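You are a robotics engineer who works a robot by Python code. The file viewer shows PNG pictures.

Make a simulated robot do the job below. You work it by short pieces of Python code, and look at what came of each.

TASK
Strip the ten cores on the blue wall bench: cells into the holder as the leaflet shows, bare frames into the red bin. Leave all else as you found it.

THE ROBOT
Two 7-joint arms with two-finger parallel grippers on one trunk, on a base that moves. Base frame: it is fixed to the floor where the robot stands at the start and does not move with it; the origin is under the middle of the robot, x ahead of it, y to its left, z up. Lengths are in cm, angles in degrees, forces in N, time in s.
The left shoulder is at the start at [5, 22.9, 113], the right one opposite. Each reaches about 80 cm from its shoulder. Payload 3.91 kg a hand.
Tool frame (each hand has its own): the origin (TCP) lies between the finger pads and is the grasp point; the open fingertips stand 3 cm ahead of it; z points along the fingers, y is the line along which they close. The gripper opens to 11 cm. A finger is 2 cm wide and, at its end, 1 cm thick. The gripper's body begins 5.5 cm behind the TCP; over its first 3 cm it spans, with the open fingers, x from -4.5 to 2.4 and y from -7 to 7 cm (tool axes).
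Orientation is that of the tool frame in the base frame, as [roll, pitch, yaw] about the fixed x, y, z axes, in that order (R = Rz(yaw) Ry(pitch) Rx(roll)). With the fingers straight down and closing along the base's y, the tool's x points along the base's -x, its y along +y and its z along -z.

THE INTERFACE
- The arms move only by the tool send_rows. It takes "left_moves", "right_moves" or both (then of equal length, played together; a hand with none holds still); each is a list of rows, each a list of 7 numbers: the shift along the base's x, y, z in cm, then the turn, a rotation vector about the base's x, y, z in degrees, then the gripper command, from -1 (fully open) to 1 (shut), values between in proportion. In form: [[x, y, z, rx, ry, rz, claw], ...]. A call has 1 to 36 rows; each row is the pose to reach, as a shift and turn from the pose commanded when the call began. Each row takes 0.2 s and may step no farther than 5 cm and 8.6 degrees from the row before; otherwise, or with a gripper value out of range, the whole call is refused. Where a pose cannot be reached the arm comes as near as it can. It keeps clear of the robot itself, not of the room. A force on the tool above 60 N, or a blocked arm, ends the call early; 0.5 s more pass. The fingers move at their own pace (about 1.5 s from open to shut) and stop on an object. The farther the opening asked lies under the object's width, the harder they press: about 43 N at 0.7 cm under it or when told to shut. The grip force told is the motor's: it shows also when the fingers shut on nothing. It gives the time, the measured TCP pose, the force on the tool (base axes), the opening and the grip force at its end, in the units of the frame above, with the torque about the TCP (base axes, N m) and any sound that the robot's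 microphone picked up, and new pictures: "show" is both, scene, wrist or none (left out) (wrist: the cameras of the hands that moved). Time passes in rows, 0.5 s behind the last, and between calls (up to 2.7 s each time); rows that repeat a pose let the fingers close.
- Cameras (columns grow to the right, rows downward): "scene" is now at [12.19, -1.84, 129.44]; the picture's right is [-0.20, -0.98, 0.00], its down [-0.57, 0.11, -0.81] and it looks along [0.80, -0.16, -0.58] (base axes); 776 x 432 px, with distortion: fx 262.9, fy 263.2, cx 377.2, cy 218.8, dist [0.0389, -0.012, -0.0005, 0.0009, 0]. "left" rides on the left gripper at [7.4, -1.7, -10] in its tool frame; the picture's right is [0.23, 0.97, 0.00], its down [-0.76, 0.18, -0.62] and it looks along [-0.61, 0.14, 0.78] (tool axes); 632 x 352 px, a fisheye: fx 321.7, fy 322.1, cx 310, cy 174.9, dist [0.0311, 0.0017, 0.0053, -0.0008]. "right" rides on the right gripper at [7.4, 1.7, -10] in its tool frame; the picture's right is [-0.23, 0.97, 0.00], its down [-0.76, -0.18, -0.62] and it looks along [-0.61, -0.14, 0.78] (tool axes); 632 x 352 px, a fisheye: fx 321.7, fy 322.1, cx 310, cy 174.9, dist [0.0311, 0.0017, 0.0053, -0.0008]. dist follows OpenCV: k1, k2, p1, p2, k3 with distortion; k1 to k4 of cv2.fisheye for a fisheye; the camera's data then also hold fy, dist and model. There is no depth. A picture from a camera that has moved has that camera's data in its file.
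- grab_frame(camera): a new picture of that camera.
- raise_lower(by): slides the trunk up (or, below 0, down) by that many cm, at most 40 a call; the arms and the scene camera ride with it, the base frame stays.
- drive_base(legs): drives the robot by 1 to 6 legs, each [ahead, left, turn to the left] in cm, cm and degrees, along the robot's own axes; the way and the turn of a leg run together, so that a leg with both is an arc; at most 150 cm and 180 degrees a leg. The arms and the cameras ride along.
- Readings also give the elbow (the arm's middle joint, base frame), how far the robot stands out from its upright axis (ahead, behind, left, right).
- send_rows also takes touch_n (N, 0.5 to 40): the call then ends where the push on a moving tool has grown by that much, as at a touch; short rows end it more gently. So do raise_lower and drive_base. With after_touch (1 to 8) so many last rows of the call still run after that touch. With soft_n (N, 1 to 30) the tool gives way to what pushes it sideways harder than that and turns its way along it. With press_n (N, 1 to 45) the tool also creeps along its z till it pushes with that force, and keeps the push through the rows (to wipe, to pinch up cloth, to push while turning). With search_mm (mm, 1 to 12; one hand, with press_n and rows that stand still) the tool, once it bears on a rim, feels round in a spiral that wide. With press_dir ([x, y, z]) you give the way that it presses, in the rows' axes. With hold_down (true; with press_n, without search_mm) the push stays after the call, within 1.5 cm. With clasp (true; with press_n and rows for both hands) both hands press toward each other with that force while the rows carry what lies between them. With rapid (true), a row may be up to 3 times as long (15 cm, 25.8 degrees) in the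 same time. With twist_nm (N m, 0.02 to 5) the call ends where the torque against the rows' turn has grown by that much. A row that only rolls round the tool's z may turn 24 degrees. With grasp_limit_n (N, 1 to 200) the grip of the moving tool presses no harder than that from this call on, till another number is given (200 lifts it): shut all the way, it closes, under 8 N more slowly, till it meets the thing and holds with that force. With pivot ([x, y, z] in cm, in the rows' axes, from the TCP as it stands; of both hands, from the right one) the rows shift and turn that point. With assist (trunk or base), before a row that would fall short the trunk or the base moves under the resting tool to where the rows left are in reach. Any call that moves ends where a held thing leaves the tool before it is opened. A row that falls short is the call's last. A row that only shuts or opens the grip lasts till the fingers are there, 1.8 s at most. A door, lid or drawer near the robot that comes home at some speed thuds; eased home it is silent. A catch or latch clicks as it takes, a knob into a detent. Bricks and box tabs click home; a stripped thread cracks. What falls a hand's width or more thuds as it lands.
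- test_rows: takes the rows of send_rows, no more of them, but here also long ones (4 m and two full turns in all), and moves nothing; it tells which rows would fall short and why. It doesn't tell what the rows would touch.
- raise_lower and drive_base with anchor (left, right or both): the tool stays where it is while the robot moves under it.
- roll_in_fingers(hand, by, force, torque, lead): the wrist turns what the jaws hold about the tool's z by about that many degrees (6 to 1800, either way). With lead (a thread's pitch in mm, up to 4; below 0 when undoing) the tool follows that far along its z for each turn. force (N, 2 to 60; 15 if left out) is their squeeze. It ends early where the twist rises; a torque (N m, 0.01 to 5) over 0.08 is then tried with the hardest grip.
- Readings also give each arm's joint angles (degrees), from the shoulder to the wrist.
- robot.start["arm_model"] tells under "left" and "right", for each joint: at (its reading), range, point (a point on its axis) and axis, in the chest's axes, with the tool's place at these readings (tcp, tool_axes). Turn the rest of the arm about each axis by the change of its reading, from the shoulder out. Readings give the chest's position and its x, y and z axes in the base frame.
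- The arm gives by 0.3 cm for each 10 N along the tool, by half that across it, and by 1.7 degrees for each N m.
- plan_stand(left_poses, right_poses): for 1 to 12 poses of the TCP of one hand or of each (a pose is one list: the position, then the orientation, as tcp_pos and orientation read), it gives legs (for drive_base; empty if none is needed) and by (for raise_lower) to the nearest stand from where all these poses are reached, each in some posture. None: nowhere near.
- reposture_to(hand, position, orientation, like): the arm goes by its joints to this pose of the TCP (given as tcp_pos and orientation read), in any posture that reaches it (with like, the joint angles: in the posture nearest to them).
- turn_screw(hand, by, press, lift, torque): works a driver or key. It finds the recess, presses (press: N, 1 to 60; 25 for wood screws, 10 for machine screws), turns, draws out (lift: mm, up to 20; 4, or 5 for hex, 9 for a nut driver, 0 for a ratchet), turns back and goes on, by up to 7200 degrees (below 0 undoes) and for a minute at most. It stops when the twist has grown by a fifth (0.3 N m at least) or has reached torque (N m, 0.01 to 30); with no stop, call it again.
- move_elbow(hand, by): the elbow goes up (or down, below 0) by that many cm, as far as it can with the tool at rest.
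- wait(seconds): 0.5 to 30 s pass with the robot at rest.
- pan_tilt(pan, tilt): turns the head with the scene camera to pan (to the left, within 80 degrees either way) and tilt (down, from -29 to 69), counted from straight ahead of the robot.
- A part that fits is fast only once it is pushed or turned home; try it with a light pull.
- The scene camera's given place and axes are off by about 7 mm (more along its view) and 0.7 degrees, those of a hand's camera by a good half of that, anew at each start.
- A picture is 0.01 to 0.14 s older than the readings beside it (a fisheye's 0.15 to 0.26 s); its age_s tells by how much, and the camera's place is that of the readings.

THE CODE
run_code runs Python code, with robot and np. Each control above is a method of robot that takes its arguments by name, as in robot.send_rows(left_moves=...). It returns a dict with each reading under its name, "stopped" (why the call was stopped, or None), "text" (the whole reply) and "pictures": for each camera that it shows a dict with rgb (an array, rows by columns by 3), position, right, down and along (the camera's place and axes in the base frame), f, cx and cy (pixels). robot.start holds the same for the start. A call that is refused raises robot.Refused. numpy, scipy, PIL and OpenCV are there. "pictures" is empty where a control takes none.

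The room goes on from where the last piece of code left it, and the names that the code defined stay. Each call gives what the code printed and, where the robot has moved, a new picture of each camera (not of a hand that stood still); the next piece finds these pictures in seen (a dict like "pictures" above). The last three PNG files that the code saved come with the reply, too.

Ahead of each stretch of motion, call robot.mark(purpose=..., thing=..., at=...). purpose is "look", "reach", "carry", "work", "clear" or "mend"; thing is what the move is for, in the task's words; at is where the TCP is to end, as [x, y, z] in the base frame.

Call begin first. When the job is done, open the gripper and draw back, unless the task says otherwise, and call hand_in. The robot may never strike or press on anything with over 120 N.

Request:
begin()

```text
The code runs in /workdir/runs/start0.
time_s: 0.0
left_tcp_pos: [45.49, 7.63, 105.17]
left_orientation: [-180.0, 0.0, 179.9]
left_wrist_force: [-0.3, -0.1, -0.5]
left_wrist_torque: [-0.02, -0.03, 0.04]
left_finger_gap: 10.99
left_gripper_force: 0.0
left_joint angles: [97.5, 25.4, -79.7, 93.7, -82.2, 103.0, -110.2]
left_elbow: [33.77, 34.41, 117.08]
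right_tcp_pos: [35.17, -22.31, 103.56]
right_orientation: [-180.0, 0.1, 179.9]
right_wrist_force: [-0.3, 0.2, 0.8]
right_wrist_torque: [0.06, -0.01, 0.02]
right_finger_gap: 11.0
right_gripper_force: 0.0
right_joint angles: [76.0, 54.3, -53.4, 125.3, -81.9, 115.2, -109.8]
right_elbow: [24.23, -47.22, 109.4]
trunk travel left (down, up): [-35.0, 15.3]
robot x, y, heading: [0.38, 0.27, -0.0]
stands out: [50.0, 29.5, 40.8, 54.1]
chest position: [0.08, -0.05, 112.93]
chest axes: [[1.0, 0.0, 0.0], [0.0, 1.0, 0.0], [0.0, 0.0, 1.0]]
head pan, tilt: [-11.2, 35.6]
at 0 s; pictures: scene, right, left
```

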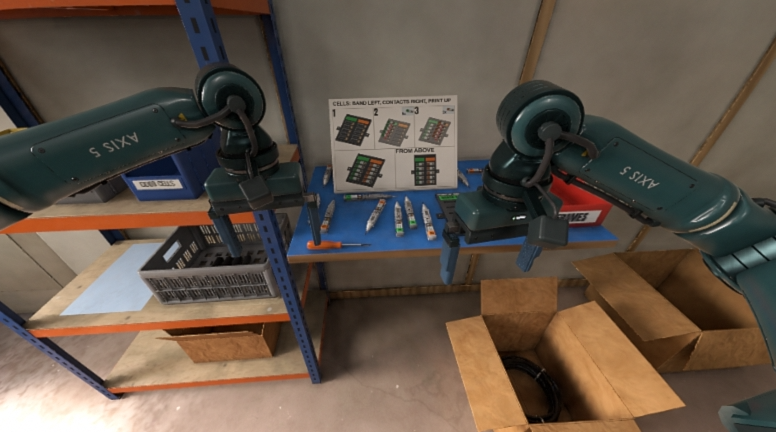

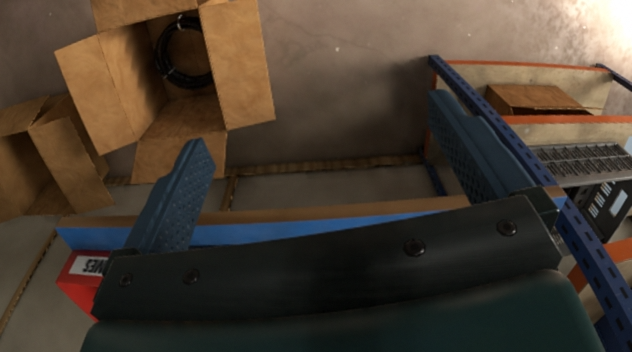

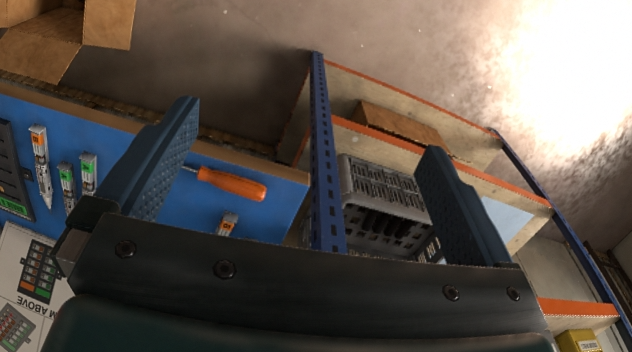

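```python
from PIL import Image
import cv2, json
print(robot.start.keys())
P=robot.start['pictures']
for k,v in P.items():
    print(k,{a:(b if a!='rgb' else b.shape) for a,b in v.items()})
def crop(p,box,s=4,name='c.png'):
    im=Image.fromarray(p['rgb'] if isinstance(p,dict) else p).crop(box)
    im=im.resize((int(im.width*s),int(im.height*s)),Image.BICUBIC); im.save(name); return name
crop(P['scene'],(290,85,490,265),6,'a.png')
crop(P['scene'],(430,130,640,280),5,'b.png')
crop(P['left'],(0,90,300,352),4,'c.png')
print(robot.start['arm_model'])
```

```text
dict_keys(['stopped', 'text', 'time_s', 'left_tcp_pos', 'left_orientation', 'left_wrist_force', 'left_wrist_torque', 'left_finger_gap', 'left_gripper_force', 'left_joint angles', 'left_elbow', 'right_tcp_pos', 'right_orientation', 'right_wrist_force', 'right_wrist_torque', 'right_finger_gap', 'right_gripper_force', 'right_joint angles', 'right_elbow', 'trunk travel left (down, up)', 'robot x, y, heading', 'stands out', 'chest position', 'chest axes', 'head pan, tilt', 'pictures', 'arm_model'])
scene {'position': array([ 12.19,  -1.84, 129.44]), 'right': array([-0.195 , -0.9808,  0.    ]), 'down': array([-0.5711,  0.1135, -0.813 ]), 'along': array([ 0.7974, -0.1585, -0.5822]), 'f': 262.9, 'cx': 377.2, 'cy': 218.8, 'fy': 263.2, 'dist': array([ 0.0389, -0.012 , -0.0005,  0.0009,  0.    ]), 'model': 'radial', 'age_s': 0.112, 'rgb': (432, 776, 3)}
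right {'position': array([ 27.62, -20.67, 113.38]), 'right': array([0.228 , 0.9737, 0.    ]), 'down': array([ 0.762 , -0.1784,  0.6225]), 'along': array([ 0.6061, -0.1419, -0.7825]), 'f': 321.7, 'cx': 310.0, 'cy': 174.9, 'fy': 322.1, 'dist': array([ 0.0311,  0.0017,  0.0053, -0.0008]), 'model': 'fisheye', 'age_s': 0.25, 'rgb': (352, 632, 3)}
left {'position': array([ 38.18,   6.07, 115.26]), 'right': array([-2.262e-01,  9.741e-01, -3.000e-04]), 'down': array([0.7619, 0.1771, 0.623 ]), 'along': array([ 0.6069,  0.1406, -0.7822]), 'f': 321.7, 'cx': 310.0, 'cy': 174.9, 'fy': 322.1, 'dist': array([ 0.0311,  0.0017,  0.0053, -0.0008]), 'model': 'fisheye', 'age_s': 0.218, 'rgb': (352, 632, 3)}
{'left': {'at': [97.51, 25.41, -79.69, 93.66, -82.17, 102.98, -110.24], 'range': [[-66.0, 170.0], [-23.0, 147.0], [-147.0, 147.0], [2.0, 144.0], [-164.0, 164.0], [-115.0, 115.0], [-172.0, 172.0]], 'point': [[5.0, 16.46, 0.0], [5.0, 22.9, 0.0], [13.33, 26.89, 1.1], [33.55, 34.43, 4.13], [38.63, 26.39, 6.55], [45.5, 7.74, 11.13], [45.5, 7.74, 5.63]], 'axis': [[0.0, -1.0, 0.0], [-0.1308, 0.0, 0.9914], [-0.8955, -0.4291, -0.1181], [0.2048, -0.1617, -0.9654], [-0.3372, 0.9142, -0.2247], [0.9382, 0.346, 0.0], [-0.0001, 0.0, 1.0]], 'slides': [False, False, False, False, False, False, False], 'tcp': [45.5, 7.74, -7.87], 'tool_axes': [[-1.0, 0.0, -0.0001], [0.0, 1.0, 0.0], [0.0001, 0.0, -1.0]]}, 'right': {'at': [76.03, 54.25, -53.42, 125.29, -81.86, 115.16, -109.77], 'range': [[-66.0, 170.0], [-23.0, 147.0], [-147.0, 147.0], [2.0, 144.0], [-164.0, 164.0], [-115.0, 115.0], [-172.0, 172.0]], 'point': [[5.0, -16.46, 0.0], [5.0, -22.9, 0.0], [10.27, -30.45, -1.31], [24.13, -47.12, -3.53], [28.89, -39.73, 0.81], [35.13, -22.35, 9.48], [35.13, -22.35, 3.98]], 'axis': [[0.0, -1.0, 0.0], [-0.2414, 0.0, -0.9704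], [0.567, -0.8116, -0.141], [-0.2755, -0.3482, 0.896], [0.3061, 0.8518, 0.4251], [-0.9411, 0.3381, 0.0001], [-0.0001, 0.0, -1.0]], 'slides': [False, False, False, False, False, False, False], 'tcp': [35.13, -22.35, -9.52], 'tool_axes': [[-1.0, -0.0001, 0.0001], [-0.0001, 1.0, 0.0], [-0.0001, 0.0, -1.0]]}}
at 0 s; pictures: a.png, b.png, c.png
```

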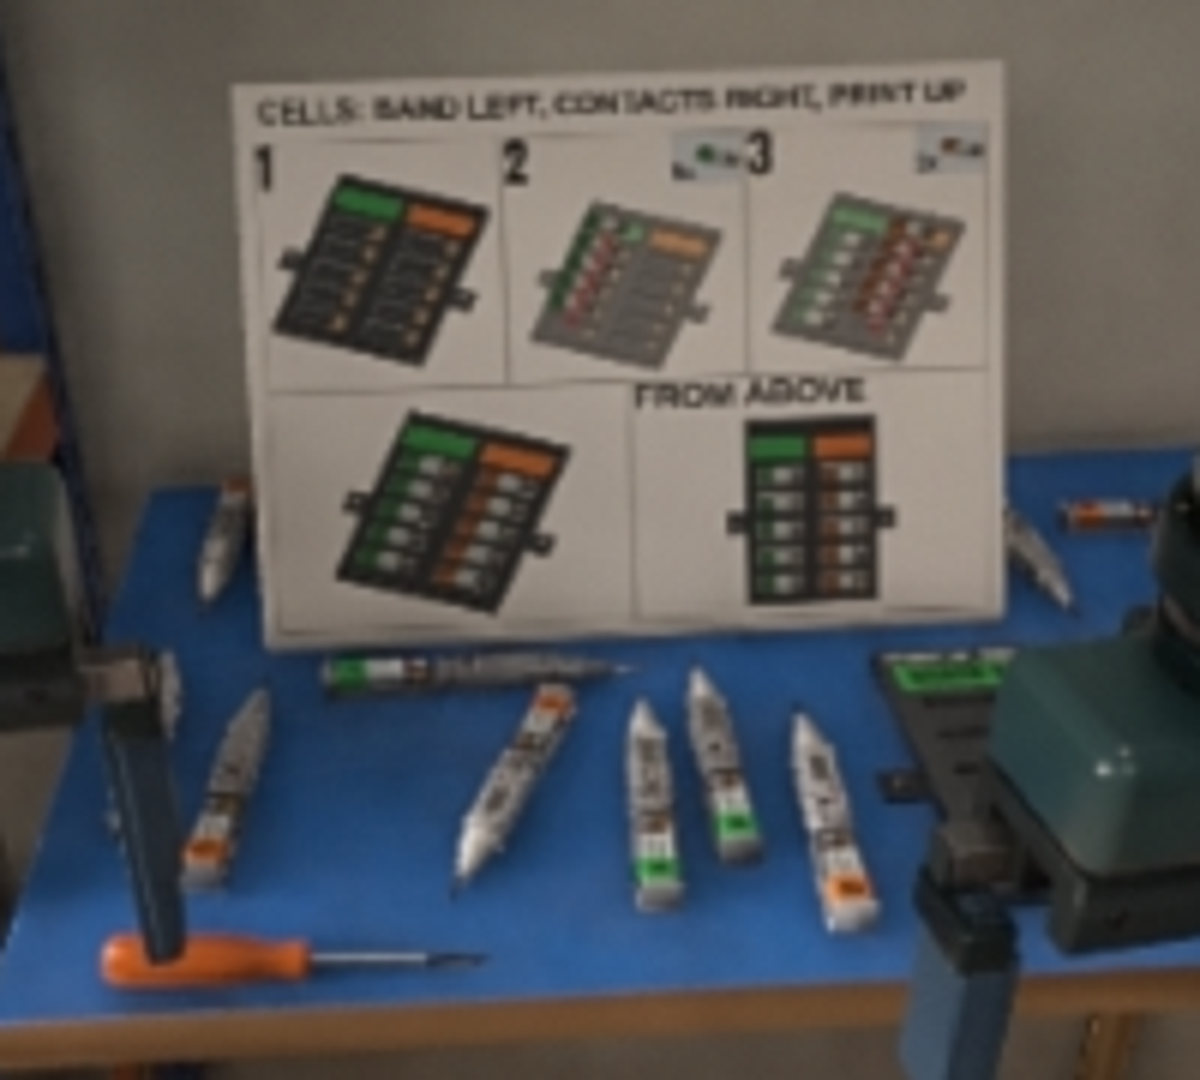

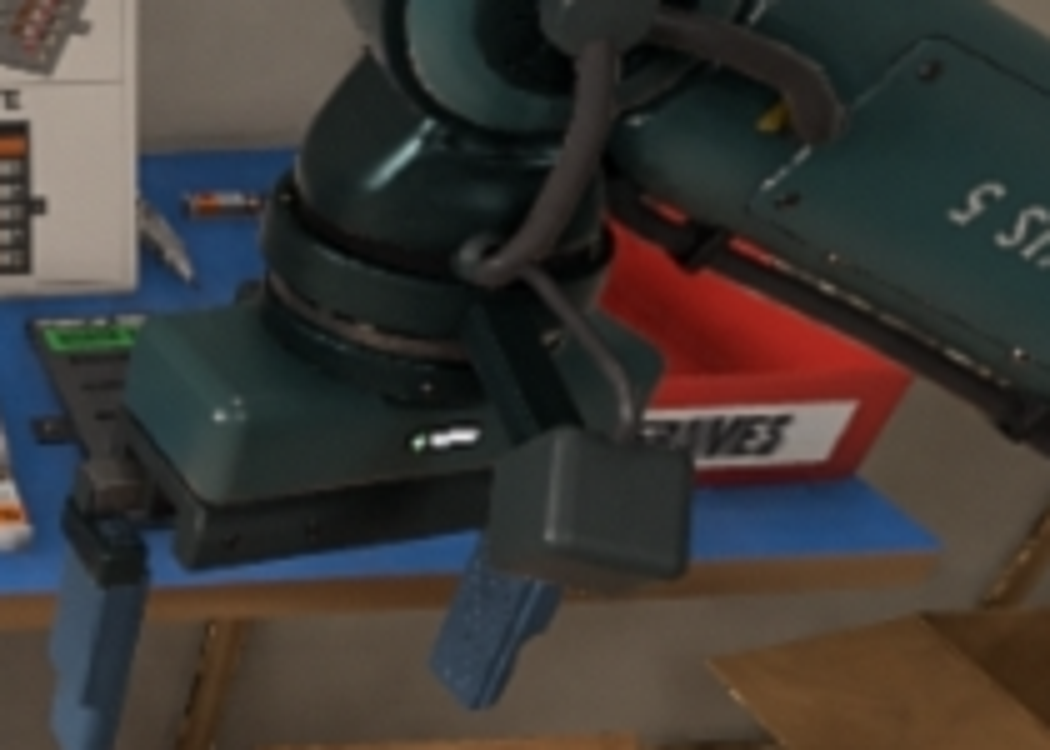

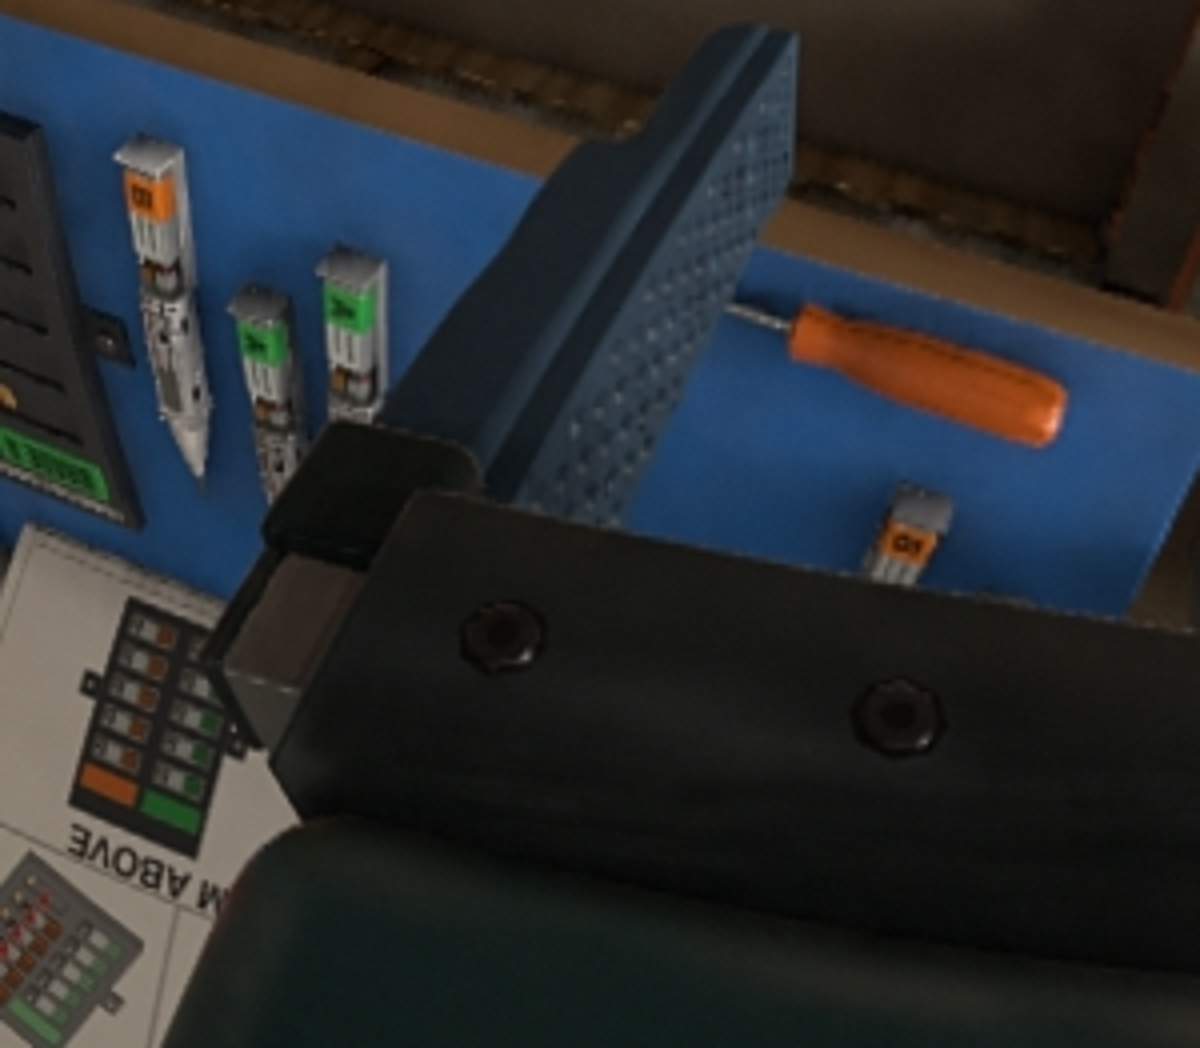

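```python
from scipy.spatial.transform import Rotation as Rot
def ray(p,u,v):
    K=np.array([[p['f'],0,p['cx']],[0,p.get('fy',p['f']),p['cy']],[0,0,1.]])
    pt=np.array([[[u,v]]],float)
    if p['model']=='fisheye':
        x=(u-p['cx'])/p['f']; y=(v-p['cy'])/p['fy']; rd=np.hypot(x,y); k=p['dist']; th=rd
        for _ in range(20):
            f=th*(1+k[0]*th**2+k[1]*th**4+k[2]*th**6+k[3]*th**8)-rd
            df=1+3*k[0]*th**2+5*k[1]*th**4+7*k[2]*th**6+9*k[3]*th**8
            th-=f/df
        s=np.sin(th)/max(rd,1e-9); d=np.array([x*s,y*s,np.cos(th)])
    else:
        n=cv2.undistortPoints(pt,K,np.array(p['dist']))[0,0]; d=np.array([n[0],n[1],1.])
    w=d[0]*np.array(p['right'])+d[1]*np.array(p['down'])+d[2]*np.array(p['along'])
    return w/np.linalg.norm(w)
def proj(p,X):
    X=np.asarray(X,float); sh=X.shape[:-1]; X=X.reshape(-1,3)-np.array(p['position'])
    c=np.stack([X@np.array(p['right']),X@np.array(p['down']),X@np.array(p['along'])],1); k=p['dist']
    if p['model']=='fisheye':
        r=np.hypot(c[:,0],c[:,1]); th=np.arctan2(r,c[:,2]); rd=th*(1+k[0]*th**2+k[1]*th**4+k[2]*th**6+k[3]*th**8)
        x=c[:,0]*rd/np.maximum(r,1e-9); y=c[:,1]*rd/np.maximum(r,1e-9)
    else:
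        a=c[:,0]/c[:,2]; b=c[:,1]/c[:,2]; r2=a*a+b*b; g=1+k[0]*r2+k[1]*r2**2+k[4]*r2**3
        x=a*g+2*k[2]*a*b+k[3]*(r2+2*a*a); y=b*g+k[2]*(r2+2*b*b)+2*k[3]*a*b
    return np.stack([x*p['f']+p['cx'],y*p['fy']+p['cy']],1).reshape(sh+(2,))
def onz(p,u,v,z):
    d=ray(p,u,v); o=np.array(p['position']); return o+d*(z-o[2])/d[2]
def tri(obs):
    A=np.zeros((3,3)); b=np.zeros(3)
    for p,u,v in obs:
        d=ray(p,u,v); M=np.eye(3)-np.outer(d,d); A+=M; b+=M@np.array(p['position'])
    X=np.linalg.solve(A,b)
    return X,[np.round(proj(p,X)-[u,v],1) for p,u,v in obs]
np.set_printoptions(precision=2,suppress=True,linewidth=160)
S=P['scene'];L=P['left'];R=P['right']
def a2s(x,y): return (290+x/6-0.5,85+y/6-0.5)
def c2l(x,y): return (x/4-.5,90+y/4-.5)
for n,a,c in [('B orange',(850,887),(150,195)),('A1',(738,825),(262,342)),('A2',(657,866),(347,305)),('B left',(207,852),(910,545)),('ear',(900,785),(108,340)),('sd end',(103,958),(1062,415)),('tipB',(798,712),(202,485)),('holder corner',(872,655),(135,525))]:
    print(n,tri([(S,*a2s(*a)),(L,*c2l(*c))]))
print(robot.start['text'])
g=robot.grab_frame(camera='scene'); print(g.keys())
```

```text
B orange (array([ 63.91, -26.95,  85.07]), [array([-0. ,  0.1]), array([-0.2,  0.3])])
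A1 (array([ 70.07, -23.71,  84.67]), [array([ 0. , -0.2]), array([ 0.2, -0.3])])
A2 (array([ 67.06, -18.84,  85.08]), [array([-0.1,  0.2]), array([-0.2,  0.3])])
B left (array([78.13,  1.59, 80.78]), [array([ 0.1, -0.2]), array([ 0.2, -0.3])])
ear (array([ 72.3 , -32.86,  84.32]), [array([ 0. , -0.4]), array([ 0.3, -0.7])])
sd end (array([67.98,  6.45, 82.89]), [array([-0.8,  0.6]), array([-1.7,  0.8])])
tipB (array([ 79.22, -29.88,  84.81]), [array([ 0. , -0.6]), array([ 0.4, -1.1])])
holder corner (array([ 83.57, -35.67,  85.02]), [array([-0. , -0.3]), array([ 0.1, -0.5])])
time_s: 0.0
left_tcp_pos: [45.49, 7.63, 105.17]
left_orientation: [-180.0, 0.0, 179.9]
left_wrist_force: [-0.3, -0.1, -0.5]
left_wrist_torque: [-0.02, -0.03, 0.04]
left_finger_gap: 10.99
left_gripper_force: 0.0
left_joint angles: [97.5, 25.4, -79.7, 93.7, -82.2, 103.0, -110.2]
left_elbow: [33.77, 34.41, 117.08]
right_tcp_pos: [35.17, -22.31, 103.56]
right_orientation: [-180.0, 0.1, 179.9]
right_wrist_force: [-0.3, 0.2, 0.8]
right_wrist_torque: [0.06, -0.01, 0.02]
right_finger_gap: 11.0
right_gripper_force: 0.0
right_joint angles: [76.0, 54.3, -53.4, 125.3, -81.9, 115.2, -109.8]
right_elbow: [24.23, -47.22, 109.4]
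trunk travel left (down, up): [-35.0, 15.3]
robot x, y, heading: [0.38, 0.27, -0.0]
stands out: [50.0, 29.5, 40.8, 54.1]
chest position: [0.08, -0.05, 112.93]
chest axes: [[1.0, 0.0, 0.0], [0.0, 1.0, 0.0], [0.0, 0.0, 1.0]]
head pan, tilt: [-11.2, 35.6]
dict_keys(['stopped', 'text', 'taken', 'pictures'])
at 0 s; pictures: none, as the robot has not moved
```

```python
def avg(cam,n=6):
    ps=[robot.grab_frame(camera=cam)['pictures'][cam] for _ in range(n)]
    p=dict(ps[-1]); p['rgb']=np.clip(np.mean([q['rgb'].astype(float) for q in ps],0),0,255).round().astype(np.uint8); return p
def topview(p,x0,x1,y0,y1,z,res=10,name='t.png',grid=5,gain=1.0,save=True):
    # picture: up = +x, left=+y
    H=int((x1-x0)*res);W=int((y1-y0)*res)
    xs=x1-(np.arange(H)+.5)/res; ys=y1-(np.arange(W)+.5)/res
    X=np.stack([np.repeat(xs[:,None],W,1),np.repeat(ys[None],H,0),np.full((H,W),z)],-1)
    uv=proj(p,X).astype(np.float32)
    im=cv2.remap(p['rgb'],uv[...,0],uv[...,1],cv2.INTER_CUBIC)
    im=np.clip(im.astype(float)*gain,0,255).astype(np.uint8).copy()
    if grid:
        for x in np.arange(np.ceil(x0/grid)*grid,x1,grid):
            r=int((x1-x)*res); cv2.line(im,(0,r),(12,r),(255,255,0),1); cv2.putText(im,'%g'%x,(14,r+4),0,.4,(255,255,0),1)
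            for y in np.arange(np.ceil(y0/grid)*grid,y1,grid):
                c=int((y1-y)*res); cv2.circle(im,(c,r),1,(255,255,0),-1)
        for y in np.arange(np.ceil(y0/grid)*grid,y1,grid):
            c=int((y1-y)*res); cv2.line(im,(c,0),(c,12),(255,255,0),1); cv2.putText(im,'%g'%y,(c-10,24),0,.4,(255,255,0),1)
    if save: Image.fromarray(im).save(name)
    return im
S0=avg('scene',10)
topview(S0,45,115,-95,25,84,11,'t.png',gain=1.4)
crop(S0,(320,90,470,200),8,'a.png')
crop(S0,(0,100,330,400),4,'b.png')
```

```text
at 0 s; pictures: t.png, a.png, b.png
```

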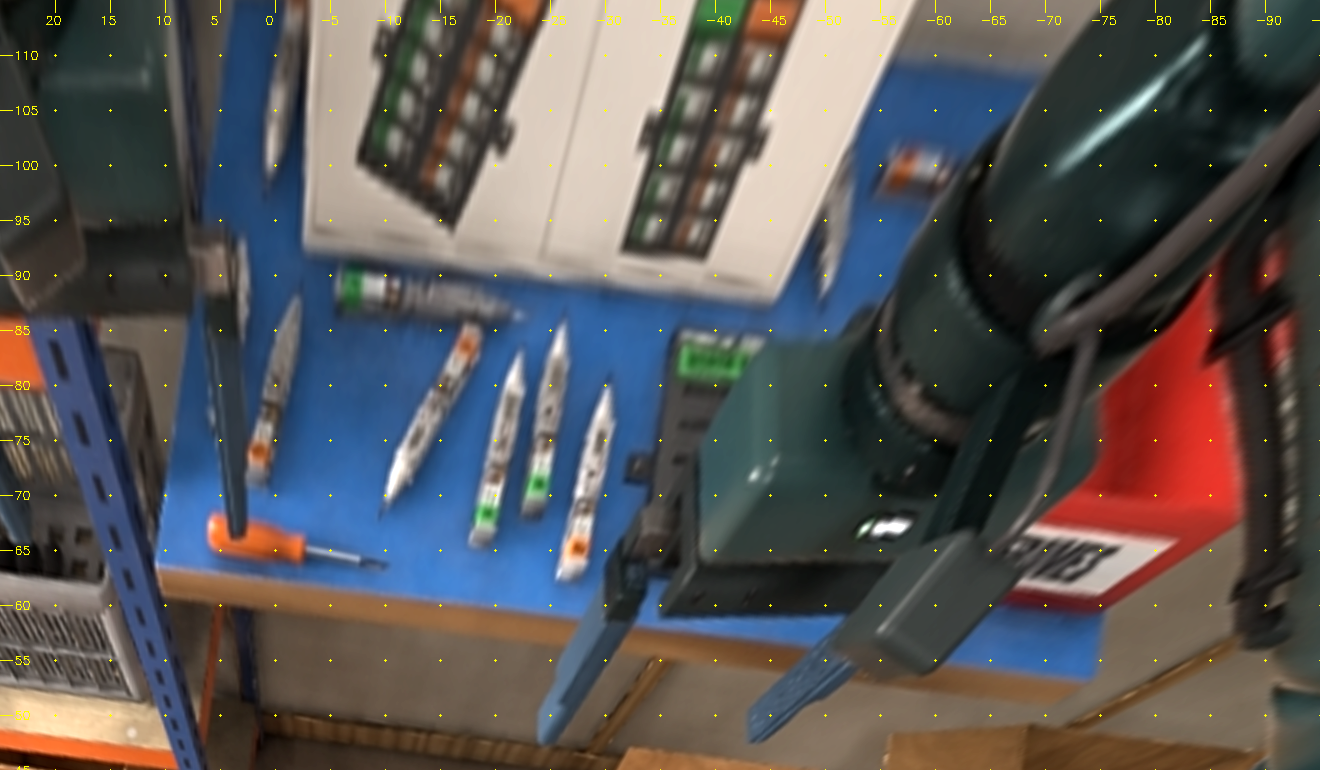

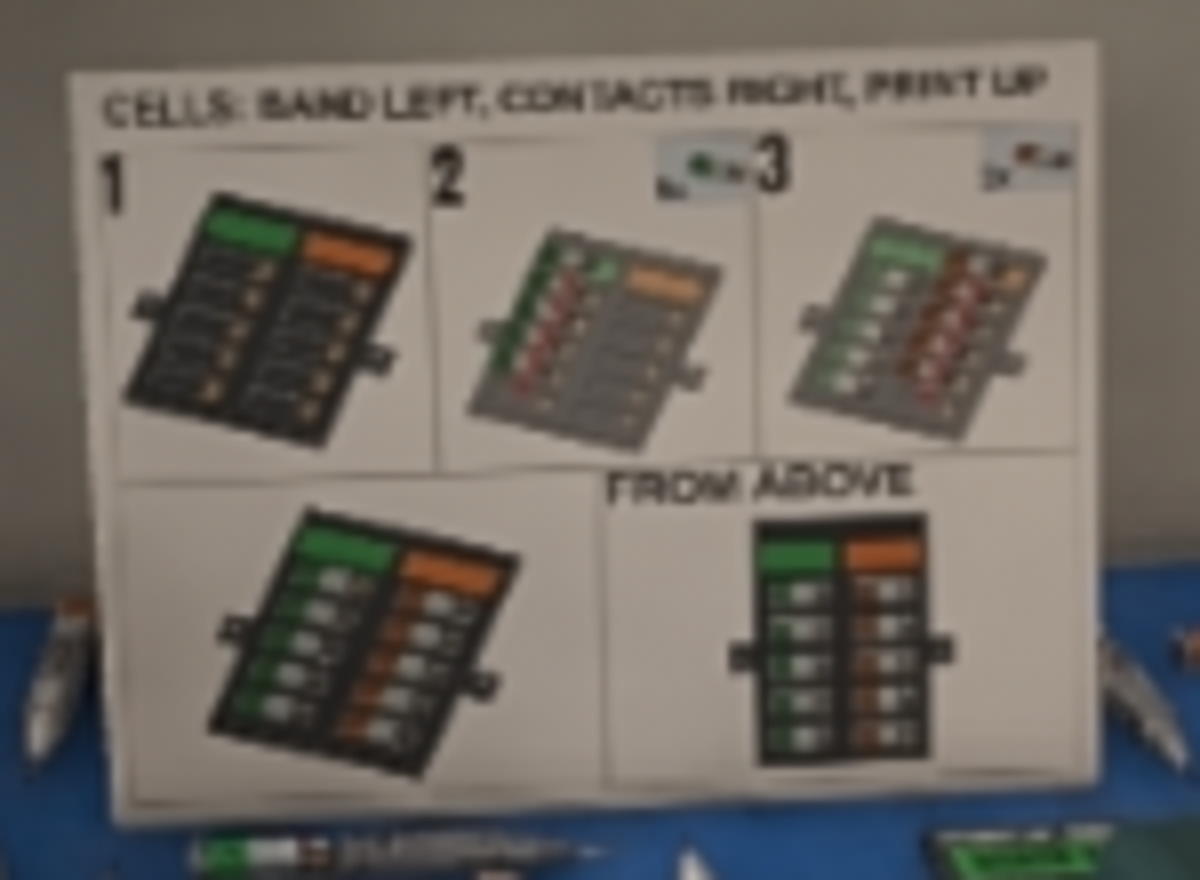

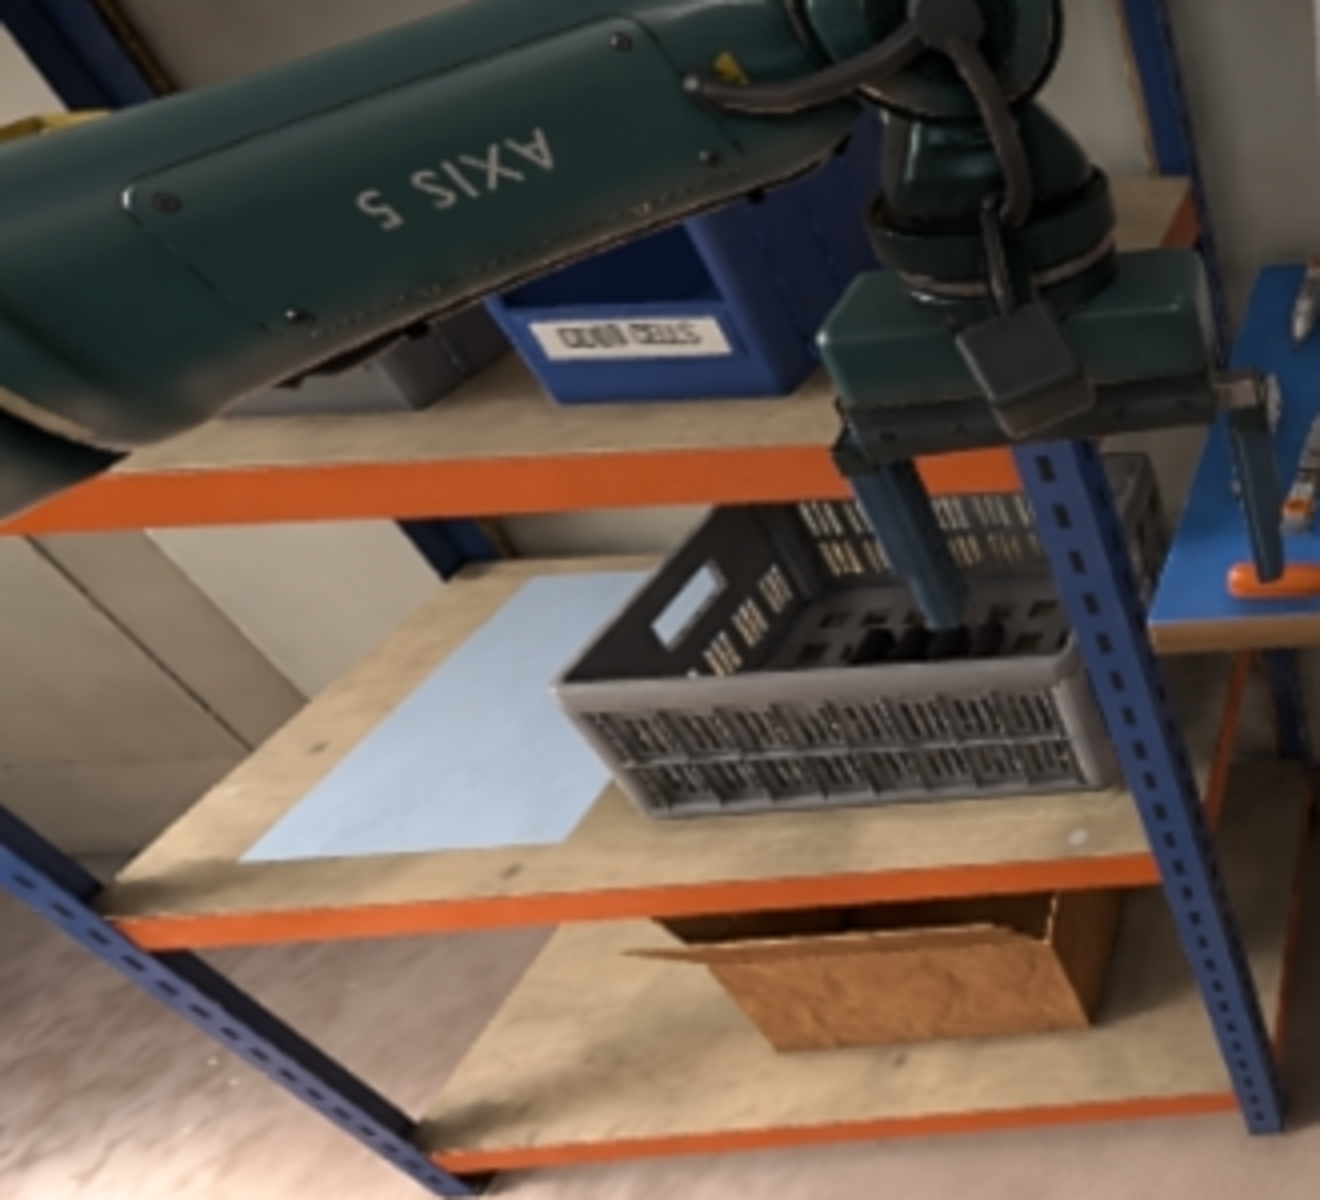

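```python
R0=avg('right',6); L0=avg('left',6)
crop(S0,(420,230,776,432),3.5,'a.png')
crop(R0,(0,0,330,230),4,'b.png')
print('post foot',onz(S0,316,382,0), 'wall foot',onz(S0,340,298,0),onz(S0,470,290,0),'shelf left post',onz(S0,112,398,0))
topview(S0,0,130,-130,70,0,5,'t.png',grid=10)
```

```text
post foot [71.25 14.54  0.  ] wall foot [114.62   0.34   0.  ] [105.27 -78.07   0.  ] shelf left post [82.68 99.76  0.  ]
at 0 s; pictures: a.png, b.png, t.png
```

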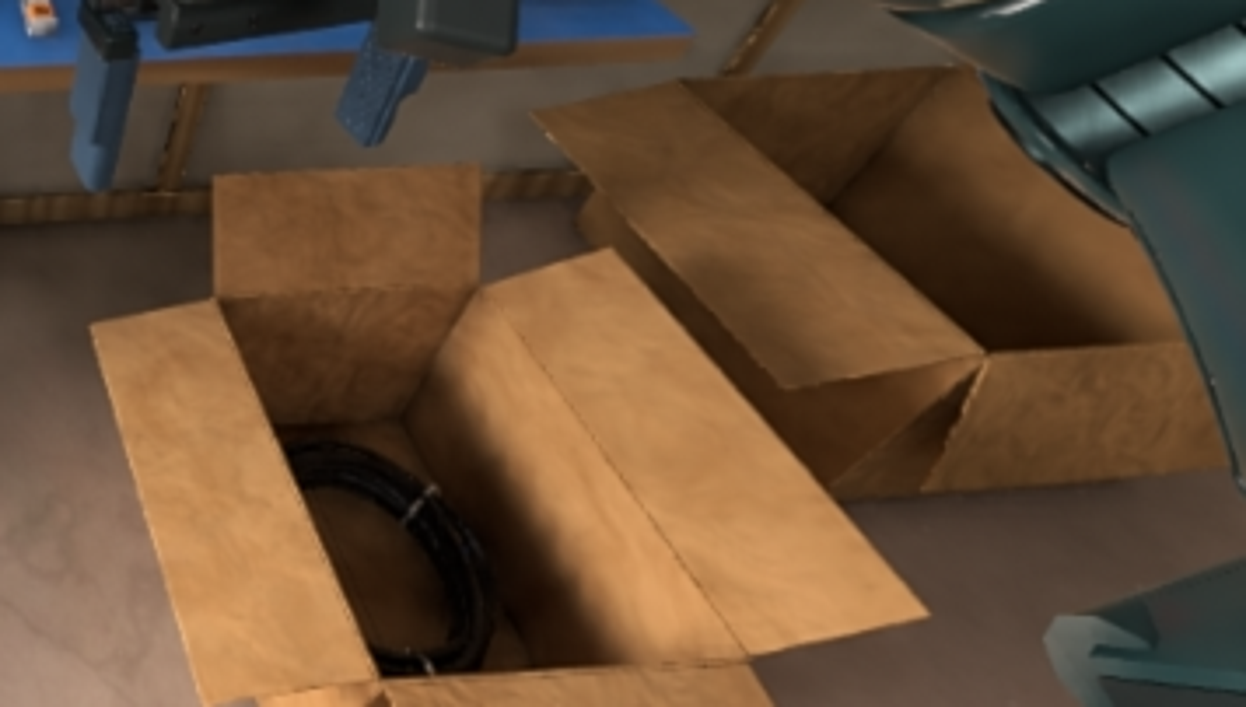

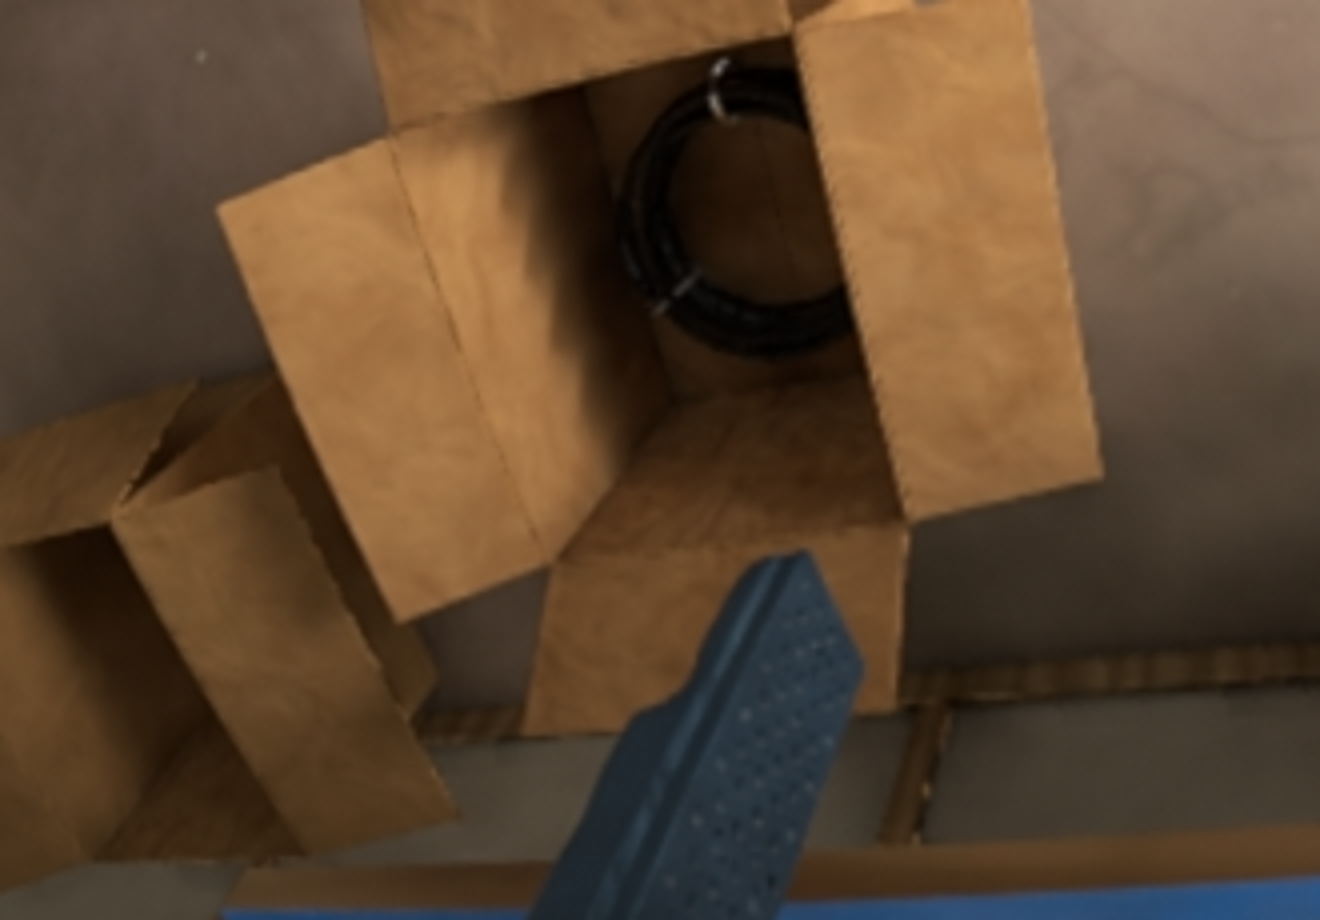

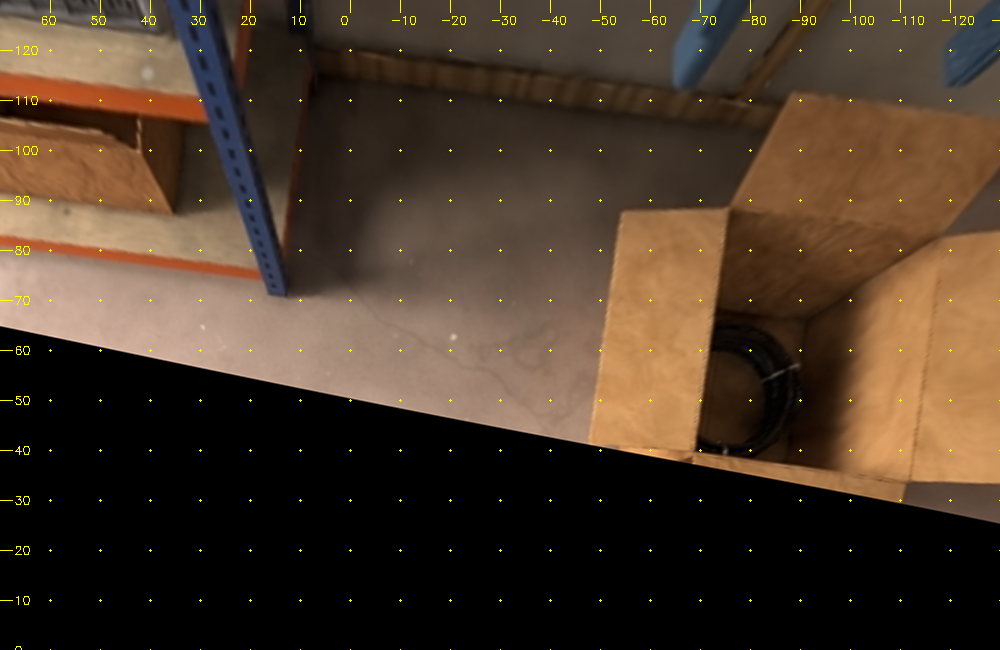

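```python
def a2s(x,y): return (420+x/3.5-.5,230+y/3.5-.5)
def b2r(x,y): return (x/4-.5,y/4-.5)
for n,a,b in [('flap far-left',(90,325),(1102,477)),('rim far-left',(217,298),(908,523)),('rim near-left',(380,680),(795,33)),('rim near right',(748,658),(390,135)),('rflap near',(930,617),(217,208))]:
    print(n,tri([(S0,*a2s(*a)),(R0,*b2r(*b))]))
print(onz(S0,*a2s(200,705),27))
for h,poses in [('left',[[110,-3,88,180,0,180]]),('left',[[75,-20,86,180,0,180],[105,-1,87,180,0,180],[75,-40,86,180,0,180]]),('right',[[75,-20,86,180,0,180],[100,-60,87,180,0,180],[75,-40,86,180,0,180]])]:
    print(robot.plan_stand(**{h+'_poses':poses}))
```

```text
flap far-left (array([ 65.39, -39.02,  38.03]), [array([0.1, 0.2]), array([0.2, 0.2])])
rim far-left (array([ 61.58, -49.96,  45.57]), [array([-0.1, -0.1]), array([-0.2, -0.1])])
rim near-left (array([ 31.67, -48.29,  38.89]), [array([-1.8, -0.9]), array([-1.8, -0.7])])
rim near right (array([ 27.44, -77.4 ,  39.28]), [array([-3.8, -0.3]), array([-3.2,  0.1])])
rflap near (array([ 26.22, -91.11,  42.68]), [array([-4. ,  0.5]), array([-3.1,  0.9])])
[ 35.22 -37.95  27.  ]
{'stopped': None, 'text': 'legs: [[37.5, 0.0, 0.0], [0.0, 0.0, -60.0]]\nby: 0.0', 'legs': [[37.5, 0.0, 0.0], [0.0, 0.0, -60.0]], 'by': 0.0, 'pictures': {}}
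{'stopped': None, 'text': 'legs: [[37.5, 0.0, 0.0], [0.0, 0.0, -60.0]]\nby: 0.0', 'legs': [[37.5, 0.0, 0.0], [0.0, 0.0, -60.0]], 'by': 0.0, 'pictures': {}}
{'stopped': None, 'text': 'legs: None\nby: None', 'legs': None, 'by': None, 'pictures': {}}
at 0 s; pictures: scene
```

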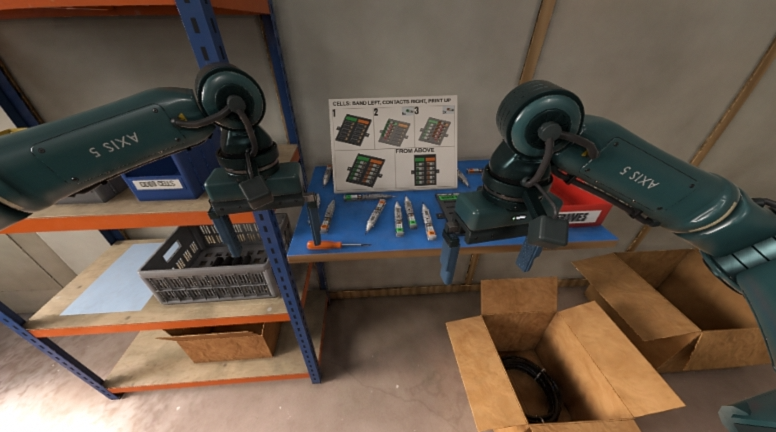

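```python
robot.mark(purpose='look',thing='floor in front of the blue wall bench',at=[35.2,-22.3,103.6])
r=robot.pan_tilt(pan=-25,tilt=68)
S1=avg('scene',4)
crop(S1,(0,0,776,432),1.8,'a.png')
topview(S1,-40,110,-110,60,0,5,'t.png',grid=10)
print(r['text'])
```

```text
time_s: 1.4
left_tcp_pos: [45.5, 7.63, 105.17]
left_orientation: [-180.0, 0.0, 179.9]
left_wrist_force: [0.0, 0.8, -1.4]
left_wrist_torque: [0.03, -0.01, -0.01]
left_finger_gap: 10.99
left_gripper_force: 0.1
left_joint angles: [97.5, 25.4, -79.7, 93.7, -82.2, 103.0, -110.2]
left_elbow: [33.17, 34.37, 117.11]
right_tcp_pos: [35.17, -22.31, 103.56]
right_orientation: [-180.0, 0.1, 179.9]
right_wrist_force: [-1.0, 0.4, -0.3]
right_wrist_torque: [0.01, 0.01, -0.01]
right_finger_gap: 11.0
right_gripper_force: 0.0
right_joint angles: [76.0, 54.3, -53.4, 125.3, -81.9, 115.2, -109.8]
right_elbow: [24.23, -47.22, 109.4]
trunk travel left (down, up): [-35.0, 15.3]
robot x, y, heading: [0.38, 0.27, -0.0]
stands out: [50.0, 29.5, 40.8, 54.1]
chest position: [0.08, -0.05, 112.93]
chest axes: [[1.0, 0.0, 0.0], [0.0, 1.0, 0.0], [0.0, 0.0, 1.0]]
head pan, tilt: [-24.9, 67.9]
at 1 s; pictures: scene, a.png, t.png
```

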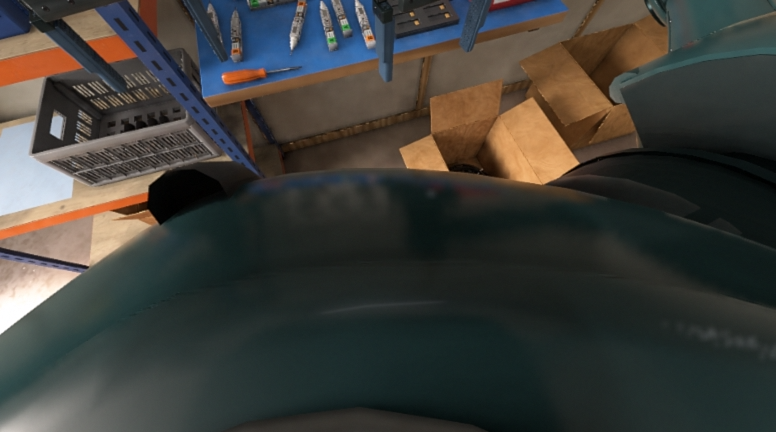

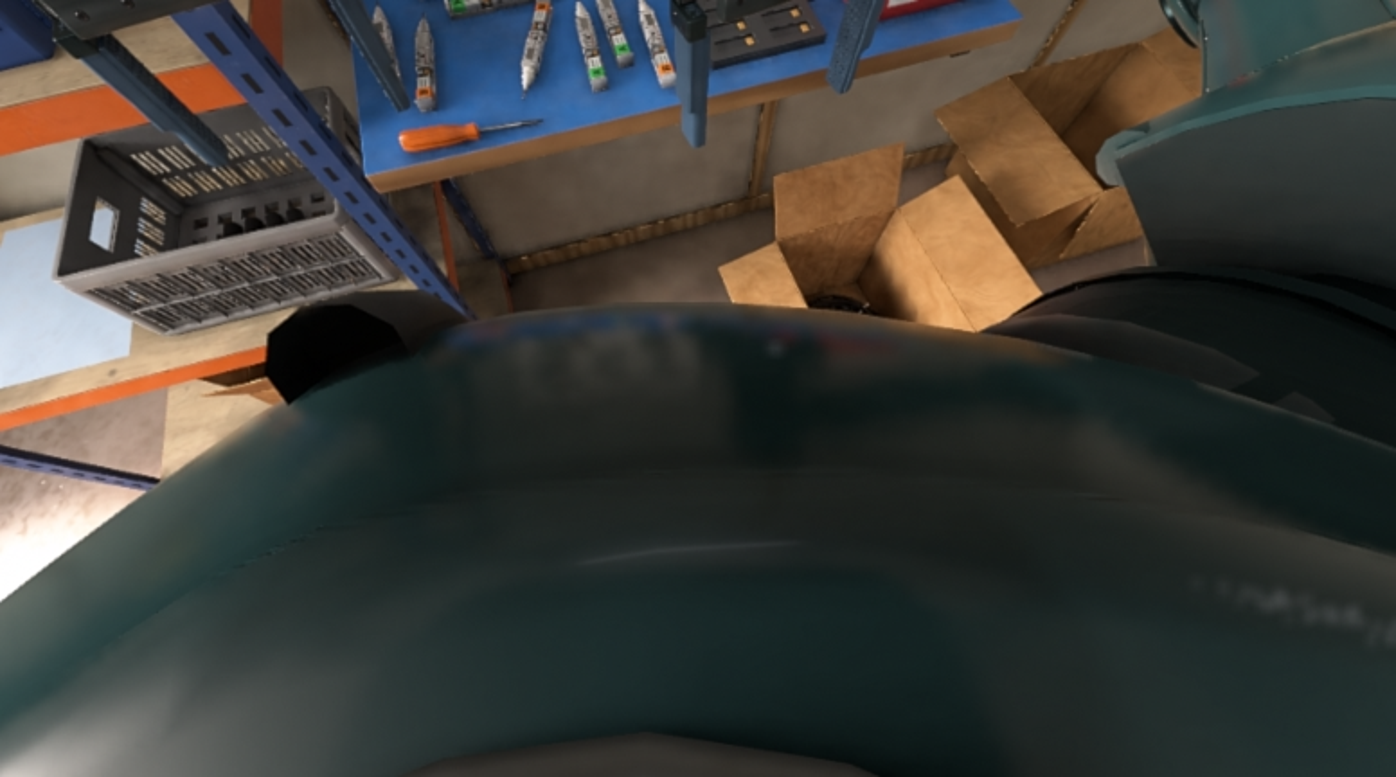

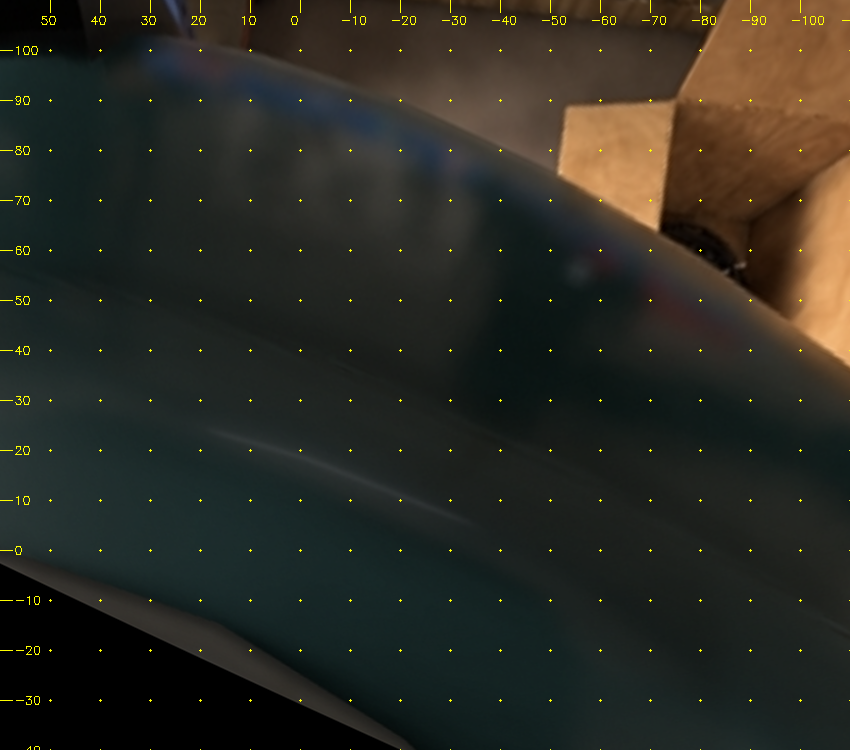

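```python
print(S1['position'])
from scipy.optimize import least_squares
AM=robot.start['arm_model']
def fk(h,q,full=False):
    m=AM[h]; Rr=np.eye(3); t=np.zeros(3); pts=[]
    for i in range(7):
        p=np.array(m['point'][i]); a=np.array(m['axis'][i]); a=a/np.linalg.norm(a)
        pts.append(Rr@p+t)
        th=np.radians(q[i]-m['at'][i]); Kx=np.array([[0,-a[2],a[1]],[a[2],0,-a[0]],[-a[1],a[0],0]])
        Ri=np.eye(3)+np.sin(th)*Kx+(1-np.cos(th))*Kx@Kx
        t=Rr@(p-Ri@p)+t; Rr=Rr@Ri
    pos=Rr@np.array(m['tcp'])+t; M=Rr@np.array(m['tool_axes']).T
    return (pos,M,np.array(pts)) if full else (pos,M)
def Rz(a): return Rot.from_euler('z',a,degrees=True).as_matrix()
def rpy(M): return Rot.from_matrix(M).as_euler('xyz',degrees=True)
def Mof(o): return Rot.from_euler('xyz',o,degrees=True).as_matrix()
def ik(h,pos,M,stand,q0=None,w=0.003):
    # stand: x,y,heading,chest z
    C=Rz(stand[2]); o=np.array([stand[0],stand[1],stand[3]])
    p=C.T@(np.array(pos)-o); Mt=C.T@M
    q0=np.array(AM[h]['at'] if q0 is None else q0,float); rg=np.array(AM[h]['range'])
    def f(q):
        a,b=fk(h,q); return np.r_[a-p,20*Rot.from_matrix(b@Mt.T).as_rotvec(),w*(q-q0)]
    s=least_squares(f,np.clip(q0,rg[:,0]+2.1,rg[:,1]-2.1),bounds=(rg[:,0]+2,rg[:,1]-2))
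    pts=fk(h,s.x,True)[2]@C.T+o
    return s.x,np.linalg.norm(s.fun[:6]),pts
print(fk('left',AM['left']['at'],True))
for poses in [[[80,-45,86,180,0,180]],[[90,-50,86,180,0,180]],[[100,-58,86,180,0,180]],[[100,-58,86,180,25,160]],[[100,-58,86,180,-25,160]],[[70,-70,100,180,0,180]],[[100,-20,100,180,0,180]],[[105,-30,100,180,0,180]]]:
    print(poses,robot.plan_stand(right_poses=poses)['text'].replace('\n',' '))
for poses in [[[80,-45,86,180,0,180]],[[100,0,86,180,0,180]],[[113,-2,86,180,0,180]],[[118,-2,86,180,0,180]],[[113,-2,86,180,-30,180]]]:
    print(poses,robot.plan_stand(left_poses=poses)['text'].replace('\n',' '))
print(Mof([180,-25,180]))
```

```text
[  8.38  -2.53 124.97]
(array([45.5 ,  7.74, -7.87]), array([[-1.,  0.,  0.],
       [ 0.,  1.,  0.],
       [-0.,  0., -1.]]), array([[ 5.  , 16.46,  0.  ],
       [ 5.  , 22.9 ,  0.  ],
       [13.33, 26.89,  1.1 ],
       [33.55, 34.43,  4.13],
       [38.63, 26.39,  6.55],
       [45.5 ,  7.74, 11.13],
       [45.5 ,  7.74,  5.63]]))
[[80, -45, 86, 180, 0, 180]] legs: [[37.5, 0.0, 0.0]] by: 0.0
[[90, -50, 86, 180, 0, 180]] legs: [[37.5, 0.0, 0.0], [0.0, 0.0, 30.0]] by: -10.0
[[100, -58, 86, 180, 0, 180]] legs: None by: None
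[[100, -58, 86, 180, 25, 160]] legs: [[37.5, 0.0, 0.0], [0.0, 0.0, 30.0]] by: -10.0
[[100, -58, 86, 180, -25, 160]] legs: None by: None
[[70, -70, 100, 180, 0, 180]] legs: [[37.5, 0.0, 0.0]] by: 0.0
[[100, -20, 100, 180, 0, 180]] legs: [[37.5, 0.0, 0.0], [0.0, 0.0, 30.0]] by: 0.0
[[105, -30, 100, 180, 0, 180]] legs: [[37.5, 0.0, 0.0], [0.0, 0.0, 60.0]] by: 0.0
[[80, -45, 86, 180, 0, 180]] legs: [[22.5, -7.5, 0.0], [0.0, 0.0, -90.0]] by: 0.0
[[100, 0, 86, 180, 0, 180]] legs: [[30.0, 0.0, 0.0], [0.0, 0.0, -60.0]] by: 0.0
[[113, -2, 86, 180, 0, 180]] legs: [[37.5, 0.0, 0.0], [0.0, 0.0, -60.0]] by: -10.0
[[118, -2, 86, 180, 0, 180]] legs: [[37.5, 0.0, 0.0], [0.0, 0.0, -90.0]] by: -10.0
[[113, -2, 86, 180, -30, 180]] legs: None by: None
[[-0.91  0.   -0.42]
 [ 0.    1.    0.  ]
 [ 0.42  0.   -0.91]]
at 1 s; pictures: scene
```

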